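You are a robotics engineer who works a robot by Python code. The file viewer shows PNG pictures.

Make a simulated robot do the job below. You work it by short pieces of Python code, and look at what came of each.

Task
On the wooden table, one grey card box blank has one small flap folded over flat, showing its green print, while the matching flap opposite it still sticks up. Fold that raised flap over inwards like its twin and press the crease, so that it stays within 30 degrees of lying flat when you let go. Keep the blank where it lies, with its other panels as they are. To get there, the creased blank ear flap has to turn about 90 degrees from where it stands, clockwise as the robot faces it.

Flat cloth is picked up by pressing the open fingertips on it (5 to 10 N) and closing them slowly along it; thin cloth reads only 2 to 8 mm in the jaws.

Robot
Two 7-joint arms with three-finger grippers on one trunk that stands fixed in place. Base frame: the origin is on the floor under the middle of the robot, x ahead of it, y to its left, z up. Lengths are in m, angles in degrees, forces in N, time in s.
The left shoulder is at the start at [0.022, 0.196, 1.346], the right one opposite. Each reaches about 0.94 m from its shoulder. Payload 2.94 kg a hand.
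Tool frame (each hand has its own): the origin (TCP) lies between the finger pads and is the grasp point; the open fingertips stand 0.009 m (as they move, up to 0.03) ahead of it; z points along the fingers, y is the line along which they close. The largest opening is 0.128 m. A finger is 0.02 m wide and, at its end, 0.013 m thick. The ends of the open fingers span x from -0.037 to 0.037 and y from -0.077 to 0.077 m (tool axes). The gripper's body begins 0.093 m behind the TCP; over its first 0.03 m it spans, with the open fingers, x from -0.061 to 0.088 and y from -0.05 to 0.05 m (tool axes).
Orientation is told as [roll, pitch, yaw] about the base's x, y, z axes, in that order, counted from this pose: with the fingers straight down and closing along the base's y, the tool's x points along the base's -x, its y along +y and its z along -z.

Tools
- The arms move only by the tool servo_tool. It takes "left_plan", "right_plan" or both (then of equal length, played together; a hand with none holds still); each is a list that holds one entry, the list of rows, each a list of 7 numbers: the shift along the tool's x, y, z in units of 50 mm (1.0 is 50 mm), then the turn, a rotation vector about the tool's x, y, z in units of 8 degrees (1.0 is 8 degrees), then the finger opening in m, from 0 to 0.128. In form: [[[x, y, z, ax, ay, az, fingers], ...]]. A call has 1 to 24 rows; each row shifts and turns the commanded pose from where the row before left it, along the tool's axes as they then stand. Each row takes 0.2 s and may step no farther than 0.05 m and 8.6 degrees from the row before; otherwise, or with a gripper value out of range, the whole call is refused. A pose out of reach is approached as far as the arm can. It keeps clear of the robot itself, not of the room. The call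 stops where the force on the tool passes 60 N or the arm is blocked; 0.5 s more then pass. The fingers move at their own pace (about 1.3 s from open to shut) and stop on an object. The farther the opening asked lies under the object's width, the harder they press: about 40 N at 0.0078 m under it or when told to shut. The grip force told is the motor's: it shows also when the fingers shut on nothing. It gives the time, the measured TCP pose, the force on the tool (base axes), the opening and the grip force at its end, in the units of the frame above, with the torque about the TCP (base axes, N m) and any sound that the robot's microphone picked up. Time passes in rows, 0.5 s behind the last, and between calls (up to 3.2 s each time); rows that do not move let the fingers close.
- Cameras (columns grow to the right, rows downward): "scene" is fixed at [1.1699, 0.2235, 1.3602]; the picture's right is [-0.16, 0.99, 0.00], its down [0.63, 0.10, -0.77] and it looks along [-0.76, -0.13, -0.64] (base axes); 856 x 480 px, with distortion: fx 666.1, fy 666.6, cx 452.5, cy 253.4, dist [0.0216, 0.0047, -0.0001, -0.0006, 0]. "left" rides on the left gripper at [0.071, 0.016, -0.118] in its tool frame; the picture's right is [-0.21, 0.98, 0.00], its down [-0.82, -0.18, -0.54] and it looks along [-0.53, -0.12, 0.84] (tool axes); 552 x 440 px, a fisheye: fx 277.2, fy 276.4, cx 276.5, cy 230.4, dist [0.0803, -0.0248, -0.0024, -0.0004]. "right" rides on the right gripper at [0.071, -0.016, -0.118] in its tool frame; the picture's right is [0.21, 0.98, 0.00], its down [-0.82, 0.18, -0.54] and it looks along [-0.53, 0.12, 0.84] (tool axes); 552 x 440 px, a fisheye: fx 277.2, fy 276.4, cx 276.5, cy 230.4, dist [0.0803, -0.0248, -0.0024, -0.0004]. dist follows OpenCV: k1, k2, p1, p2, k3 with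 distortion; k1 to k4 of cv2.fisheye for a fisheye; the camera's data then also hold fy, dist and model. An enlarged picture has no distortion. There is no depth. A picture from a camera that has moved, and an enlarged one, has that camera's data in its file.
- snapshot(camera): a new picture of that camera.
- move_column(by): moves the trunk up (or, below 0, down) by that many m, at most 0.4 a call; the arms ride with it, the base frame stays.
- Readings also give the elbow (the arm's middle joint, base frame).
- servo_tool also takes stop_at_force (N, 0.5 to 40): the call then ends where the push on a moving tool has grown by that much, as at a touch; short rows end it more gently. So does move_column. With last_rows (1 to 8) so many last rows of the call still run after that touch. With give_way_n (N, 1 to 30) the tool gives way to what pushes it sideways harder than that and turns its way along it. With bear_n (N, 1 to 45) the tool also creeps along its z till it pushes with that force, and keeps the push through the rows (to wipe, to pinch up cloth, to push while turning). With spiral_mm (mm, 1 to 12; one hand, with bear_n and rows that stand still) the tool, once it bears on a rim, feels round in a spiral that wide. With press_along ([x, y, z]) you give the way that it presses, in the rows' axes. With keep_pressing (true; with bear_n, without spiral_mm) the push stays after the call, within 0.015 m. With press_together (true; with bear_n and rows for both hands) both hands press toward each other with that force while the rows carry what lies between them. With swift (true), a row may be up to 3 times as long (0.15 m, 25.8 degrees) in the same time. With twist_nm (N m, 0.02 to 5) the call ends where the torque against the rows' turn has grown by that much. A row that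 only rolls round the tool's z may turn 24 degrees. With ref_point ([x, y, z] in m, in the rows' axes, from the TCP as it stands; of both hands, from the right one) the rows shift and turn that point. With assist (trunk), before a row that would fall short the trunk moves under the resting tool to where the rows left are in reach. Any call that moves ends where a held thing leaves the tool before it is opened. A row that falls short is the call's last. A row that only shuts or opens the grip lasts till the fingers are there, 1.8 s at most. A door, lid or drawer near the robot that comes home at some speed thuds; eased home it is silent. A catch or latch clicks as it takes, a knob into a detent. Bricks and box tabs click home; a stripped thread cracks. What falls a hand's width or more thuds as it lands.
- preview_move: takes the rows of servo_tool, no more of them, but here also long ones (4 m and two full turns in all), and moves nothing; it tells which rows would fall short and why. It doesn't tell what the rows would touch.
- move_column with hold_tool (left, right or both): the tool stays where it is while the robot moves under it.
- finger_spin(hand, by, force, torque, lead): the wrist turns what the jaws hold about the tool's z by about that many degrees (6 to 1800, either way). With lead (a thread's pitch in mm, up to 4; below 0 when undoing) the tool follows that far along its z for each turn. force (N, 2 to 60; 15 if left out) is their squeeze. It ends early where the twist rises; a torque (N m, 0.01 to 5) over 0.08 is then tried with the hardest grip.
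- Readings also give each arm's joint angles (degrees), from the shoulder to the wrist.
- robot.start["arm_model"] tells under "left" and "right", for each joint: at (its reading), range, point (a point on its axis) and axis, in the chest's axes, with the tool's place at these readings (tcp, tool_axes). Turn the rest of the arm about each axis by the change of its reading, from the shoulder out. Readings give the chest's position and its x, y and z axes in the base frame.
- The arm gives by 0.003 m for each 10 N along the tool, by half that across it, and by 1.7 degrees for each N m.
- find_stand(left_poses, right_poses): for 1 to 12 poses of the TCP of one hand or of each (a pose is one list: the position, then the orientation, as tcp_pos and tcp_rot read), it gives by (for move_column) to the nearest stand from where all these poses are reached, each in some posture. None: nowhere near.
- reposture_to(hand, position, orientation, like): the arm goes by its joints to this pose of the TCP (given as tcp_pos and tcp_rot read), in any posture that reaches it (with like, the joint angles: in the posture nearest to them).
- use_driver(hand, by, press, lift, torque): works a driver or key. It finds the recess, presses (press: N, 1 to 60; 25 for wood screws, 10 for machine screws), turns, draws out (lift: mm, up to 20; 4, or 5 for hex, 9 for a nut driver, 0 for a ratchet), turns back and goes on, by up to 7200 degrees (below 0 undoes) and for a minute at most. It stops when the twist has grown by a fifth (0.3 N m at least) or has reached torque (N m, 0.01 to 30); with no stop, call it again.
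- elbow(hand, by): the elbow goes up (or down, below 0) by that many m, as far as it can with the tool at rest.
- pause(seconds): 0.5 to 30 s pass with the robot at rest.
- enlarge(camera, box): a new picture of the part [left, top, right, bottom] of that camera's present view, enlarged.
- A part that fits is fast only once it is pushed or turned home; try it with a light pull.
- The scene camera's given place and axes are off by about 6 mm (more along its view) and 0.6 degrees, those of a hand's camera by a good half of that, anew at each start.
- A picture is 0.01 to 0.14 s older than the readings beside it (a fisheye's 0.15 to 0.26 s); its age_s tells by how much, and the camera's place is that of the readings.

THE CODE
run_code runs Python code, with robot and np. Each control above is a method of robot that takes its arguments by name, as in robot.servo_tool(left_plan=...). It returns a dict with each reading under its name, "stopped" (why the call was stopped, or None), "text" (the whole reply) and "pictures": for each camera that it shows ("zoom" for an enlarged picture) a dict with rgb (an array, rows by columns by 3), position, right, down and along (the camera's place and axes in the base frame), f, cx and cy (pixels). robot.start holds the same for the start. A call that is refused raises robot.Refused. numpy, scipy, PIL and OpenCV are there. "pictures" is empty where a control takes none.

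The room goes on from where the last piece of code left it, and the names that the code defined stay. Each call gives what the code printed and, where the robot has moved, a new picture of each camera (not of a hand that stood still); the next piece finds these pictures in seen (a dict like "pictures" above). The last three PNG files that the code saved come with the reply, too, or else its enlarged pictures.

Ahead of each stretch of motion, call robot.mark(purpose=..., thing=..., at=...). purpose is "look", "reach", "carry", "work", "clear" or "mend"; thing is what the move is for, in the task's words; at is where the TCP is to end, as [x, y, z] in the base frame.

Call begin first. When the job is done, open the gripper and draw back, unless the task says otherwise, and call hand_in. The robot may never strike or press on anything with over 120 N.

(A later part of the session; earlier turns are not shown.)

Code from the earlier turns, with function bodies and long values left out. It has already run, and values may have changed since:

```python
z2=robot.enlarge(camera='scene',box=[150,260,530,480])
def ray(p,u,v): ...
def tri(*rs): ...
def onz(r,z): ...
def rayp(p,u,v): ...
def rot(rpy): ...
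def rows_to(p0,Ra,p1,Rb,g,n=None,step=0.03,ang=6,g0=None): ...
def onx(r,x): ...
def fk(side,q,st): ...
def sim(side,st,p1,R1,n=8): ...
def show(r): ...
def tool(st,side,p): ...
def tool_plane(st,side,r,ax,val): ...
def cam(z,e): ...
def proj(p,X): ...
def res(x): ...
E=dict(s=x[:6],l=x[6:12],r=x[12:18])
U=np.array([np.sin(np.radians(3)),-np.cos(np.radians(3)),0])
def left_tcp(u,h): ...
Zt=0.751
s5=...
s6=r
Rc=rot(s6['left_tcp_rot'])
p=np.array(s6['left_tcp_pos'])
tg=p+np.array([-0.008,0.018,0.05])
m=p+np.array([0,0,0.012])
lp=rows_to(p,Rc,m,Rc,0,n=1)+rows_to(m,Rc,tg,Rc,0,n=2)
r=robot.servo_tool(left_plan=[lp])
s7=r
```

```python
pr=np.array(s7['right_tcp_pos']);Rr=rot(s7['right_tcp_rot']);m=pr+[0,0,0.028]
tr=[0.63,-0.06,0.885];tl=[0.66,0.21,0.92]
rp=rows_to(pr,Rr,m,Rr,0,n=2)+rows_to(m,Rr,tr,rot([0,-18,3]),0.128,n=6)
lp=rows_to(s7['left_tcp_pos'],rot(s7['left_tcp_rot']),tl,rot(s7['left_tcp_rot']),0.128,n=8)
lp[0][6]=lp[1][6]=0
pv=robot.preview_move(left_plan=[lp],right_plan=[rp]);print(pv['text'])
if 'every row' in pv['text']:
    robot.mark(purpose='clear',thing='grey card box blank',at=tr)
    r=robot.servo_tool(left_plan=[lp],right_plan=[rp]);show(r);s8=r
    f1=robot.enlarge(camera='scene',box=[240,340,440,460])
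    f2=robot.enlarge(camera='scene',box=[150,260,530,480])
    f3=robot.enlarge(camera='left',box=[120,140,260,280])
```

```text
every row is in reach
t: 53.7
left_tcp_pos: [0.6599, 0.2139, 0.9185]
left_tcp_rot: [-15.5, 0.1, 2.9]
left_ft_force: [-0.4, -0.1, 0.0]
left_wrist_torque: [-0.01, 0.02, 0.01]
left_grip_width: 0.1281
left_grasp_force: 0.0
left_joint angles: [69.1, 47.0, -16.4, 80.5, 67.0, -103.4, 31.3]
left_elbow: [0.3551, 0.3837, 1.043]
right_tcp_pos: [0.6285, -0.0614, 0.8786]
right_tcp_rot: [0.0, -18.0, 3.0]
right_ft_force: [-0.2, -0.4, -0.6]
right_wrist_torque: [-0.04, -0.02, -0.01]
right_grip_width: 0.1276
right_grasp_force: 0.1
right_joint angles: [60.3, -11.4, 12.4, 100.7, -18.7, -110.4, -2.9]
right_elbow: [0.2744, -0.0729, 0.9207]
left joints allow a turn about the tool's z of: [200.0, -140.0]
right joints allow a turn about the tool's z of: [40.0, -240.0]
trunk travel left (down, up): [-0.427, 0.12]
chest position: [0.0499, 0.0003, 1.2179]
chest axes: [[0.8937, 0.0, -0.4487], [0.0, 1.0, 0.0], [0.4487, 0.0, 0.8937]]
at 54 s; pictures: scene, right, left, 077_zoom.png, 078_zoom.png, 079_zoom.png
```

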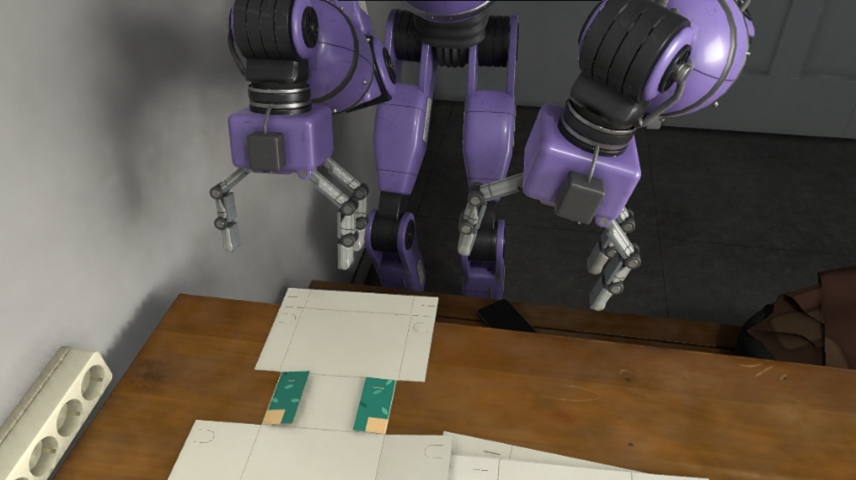

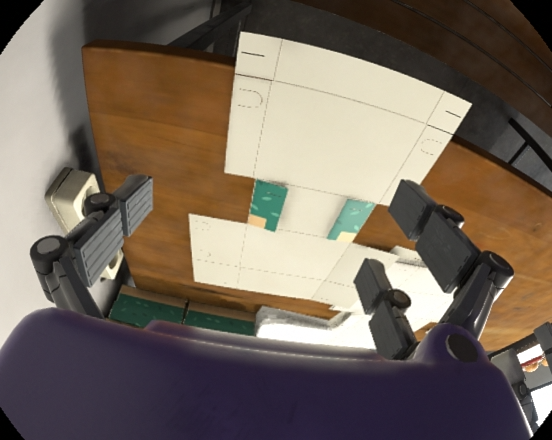

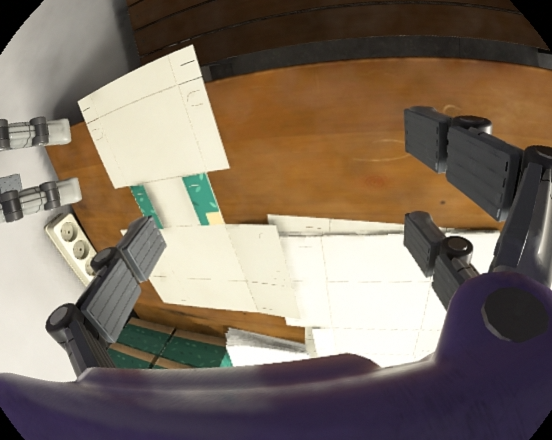

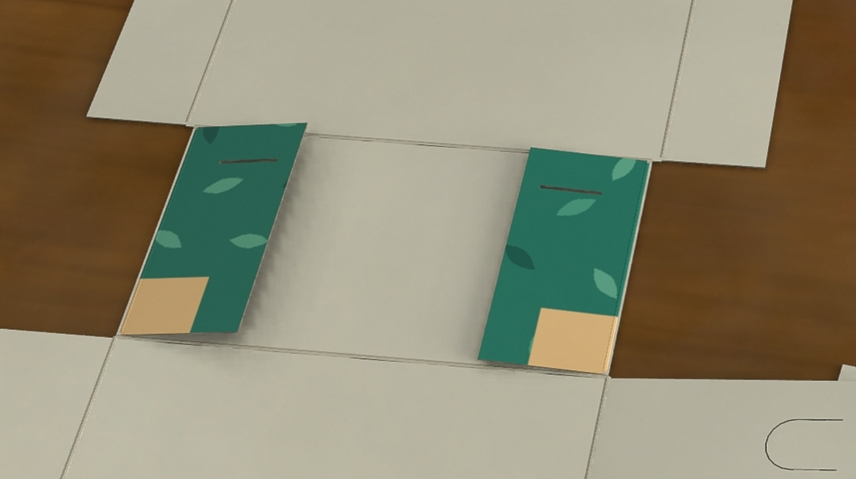

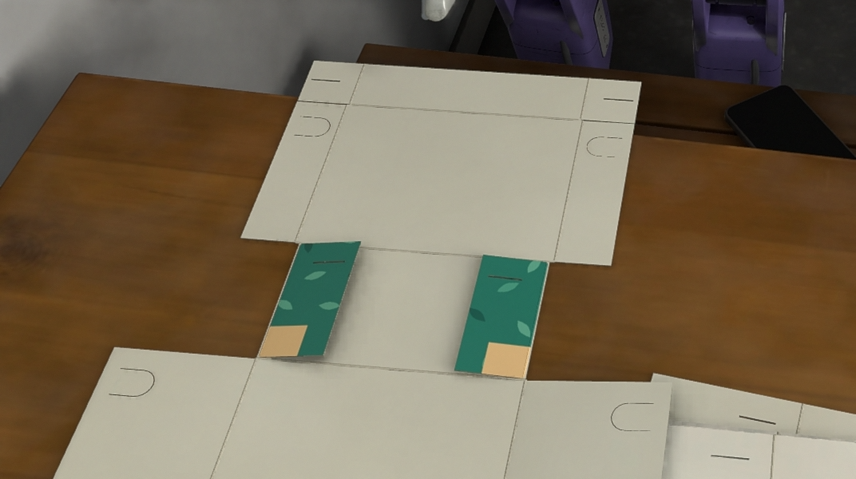

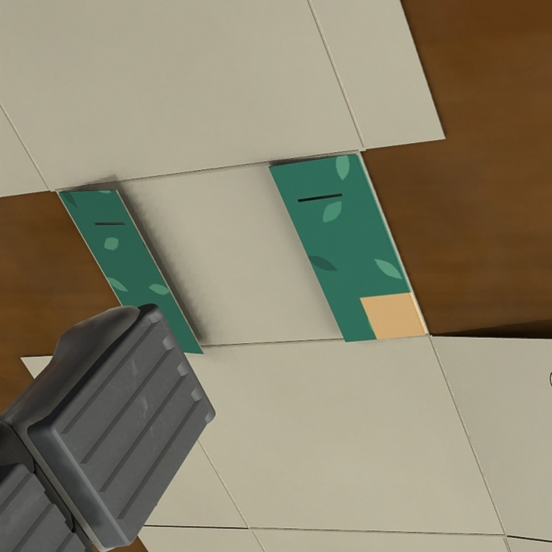

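```python
cs,cl=cam(f1,E['s']),cam(f3,E['l'])
for n,(a,b,c,d) in dict(near=((531,148),(270,166),(650,160),(358,153)),far=((478,359),(346,341),(607,374),(427,335))).items():
    t=tri(ray(cs,*a),ray(cl,*b))[0];h=tri(ray(cs,*c),ray(cl,*d))[0]
    print(n,t,h,'angle',np.degrees(np.arctan2(t[2]-h[2],np.linalg.norm((t-h)[:2]))).round(1))
print('shift',onz(ray(f2,314,61),Zt)-onz(ray(z2,318,61),Zt),onz(ray(f2,611,265),Zt)-onz(ray(z2,614,267),Zt))
```

```text
near [0.7002 0.0366 0.7521] [0.698  0.072  0.7504] angle 2.7
far [0.7743 0.0417 0.7534] [0.7724 0.0772 0.7516] angle 2.9
shift [ 0.0004 -0.0024  0.    ] [-0.0011 -0.0018  0.    ]
at 54 s; pictures: none, as the robot has not moved
```

Request:
hand_in()

```text
Handed in.
```

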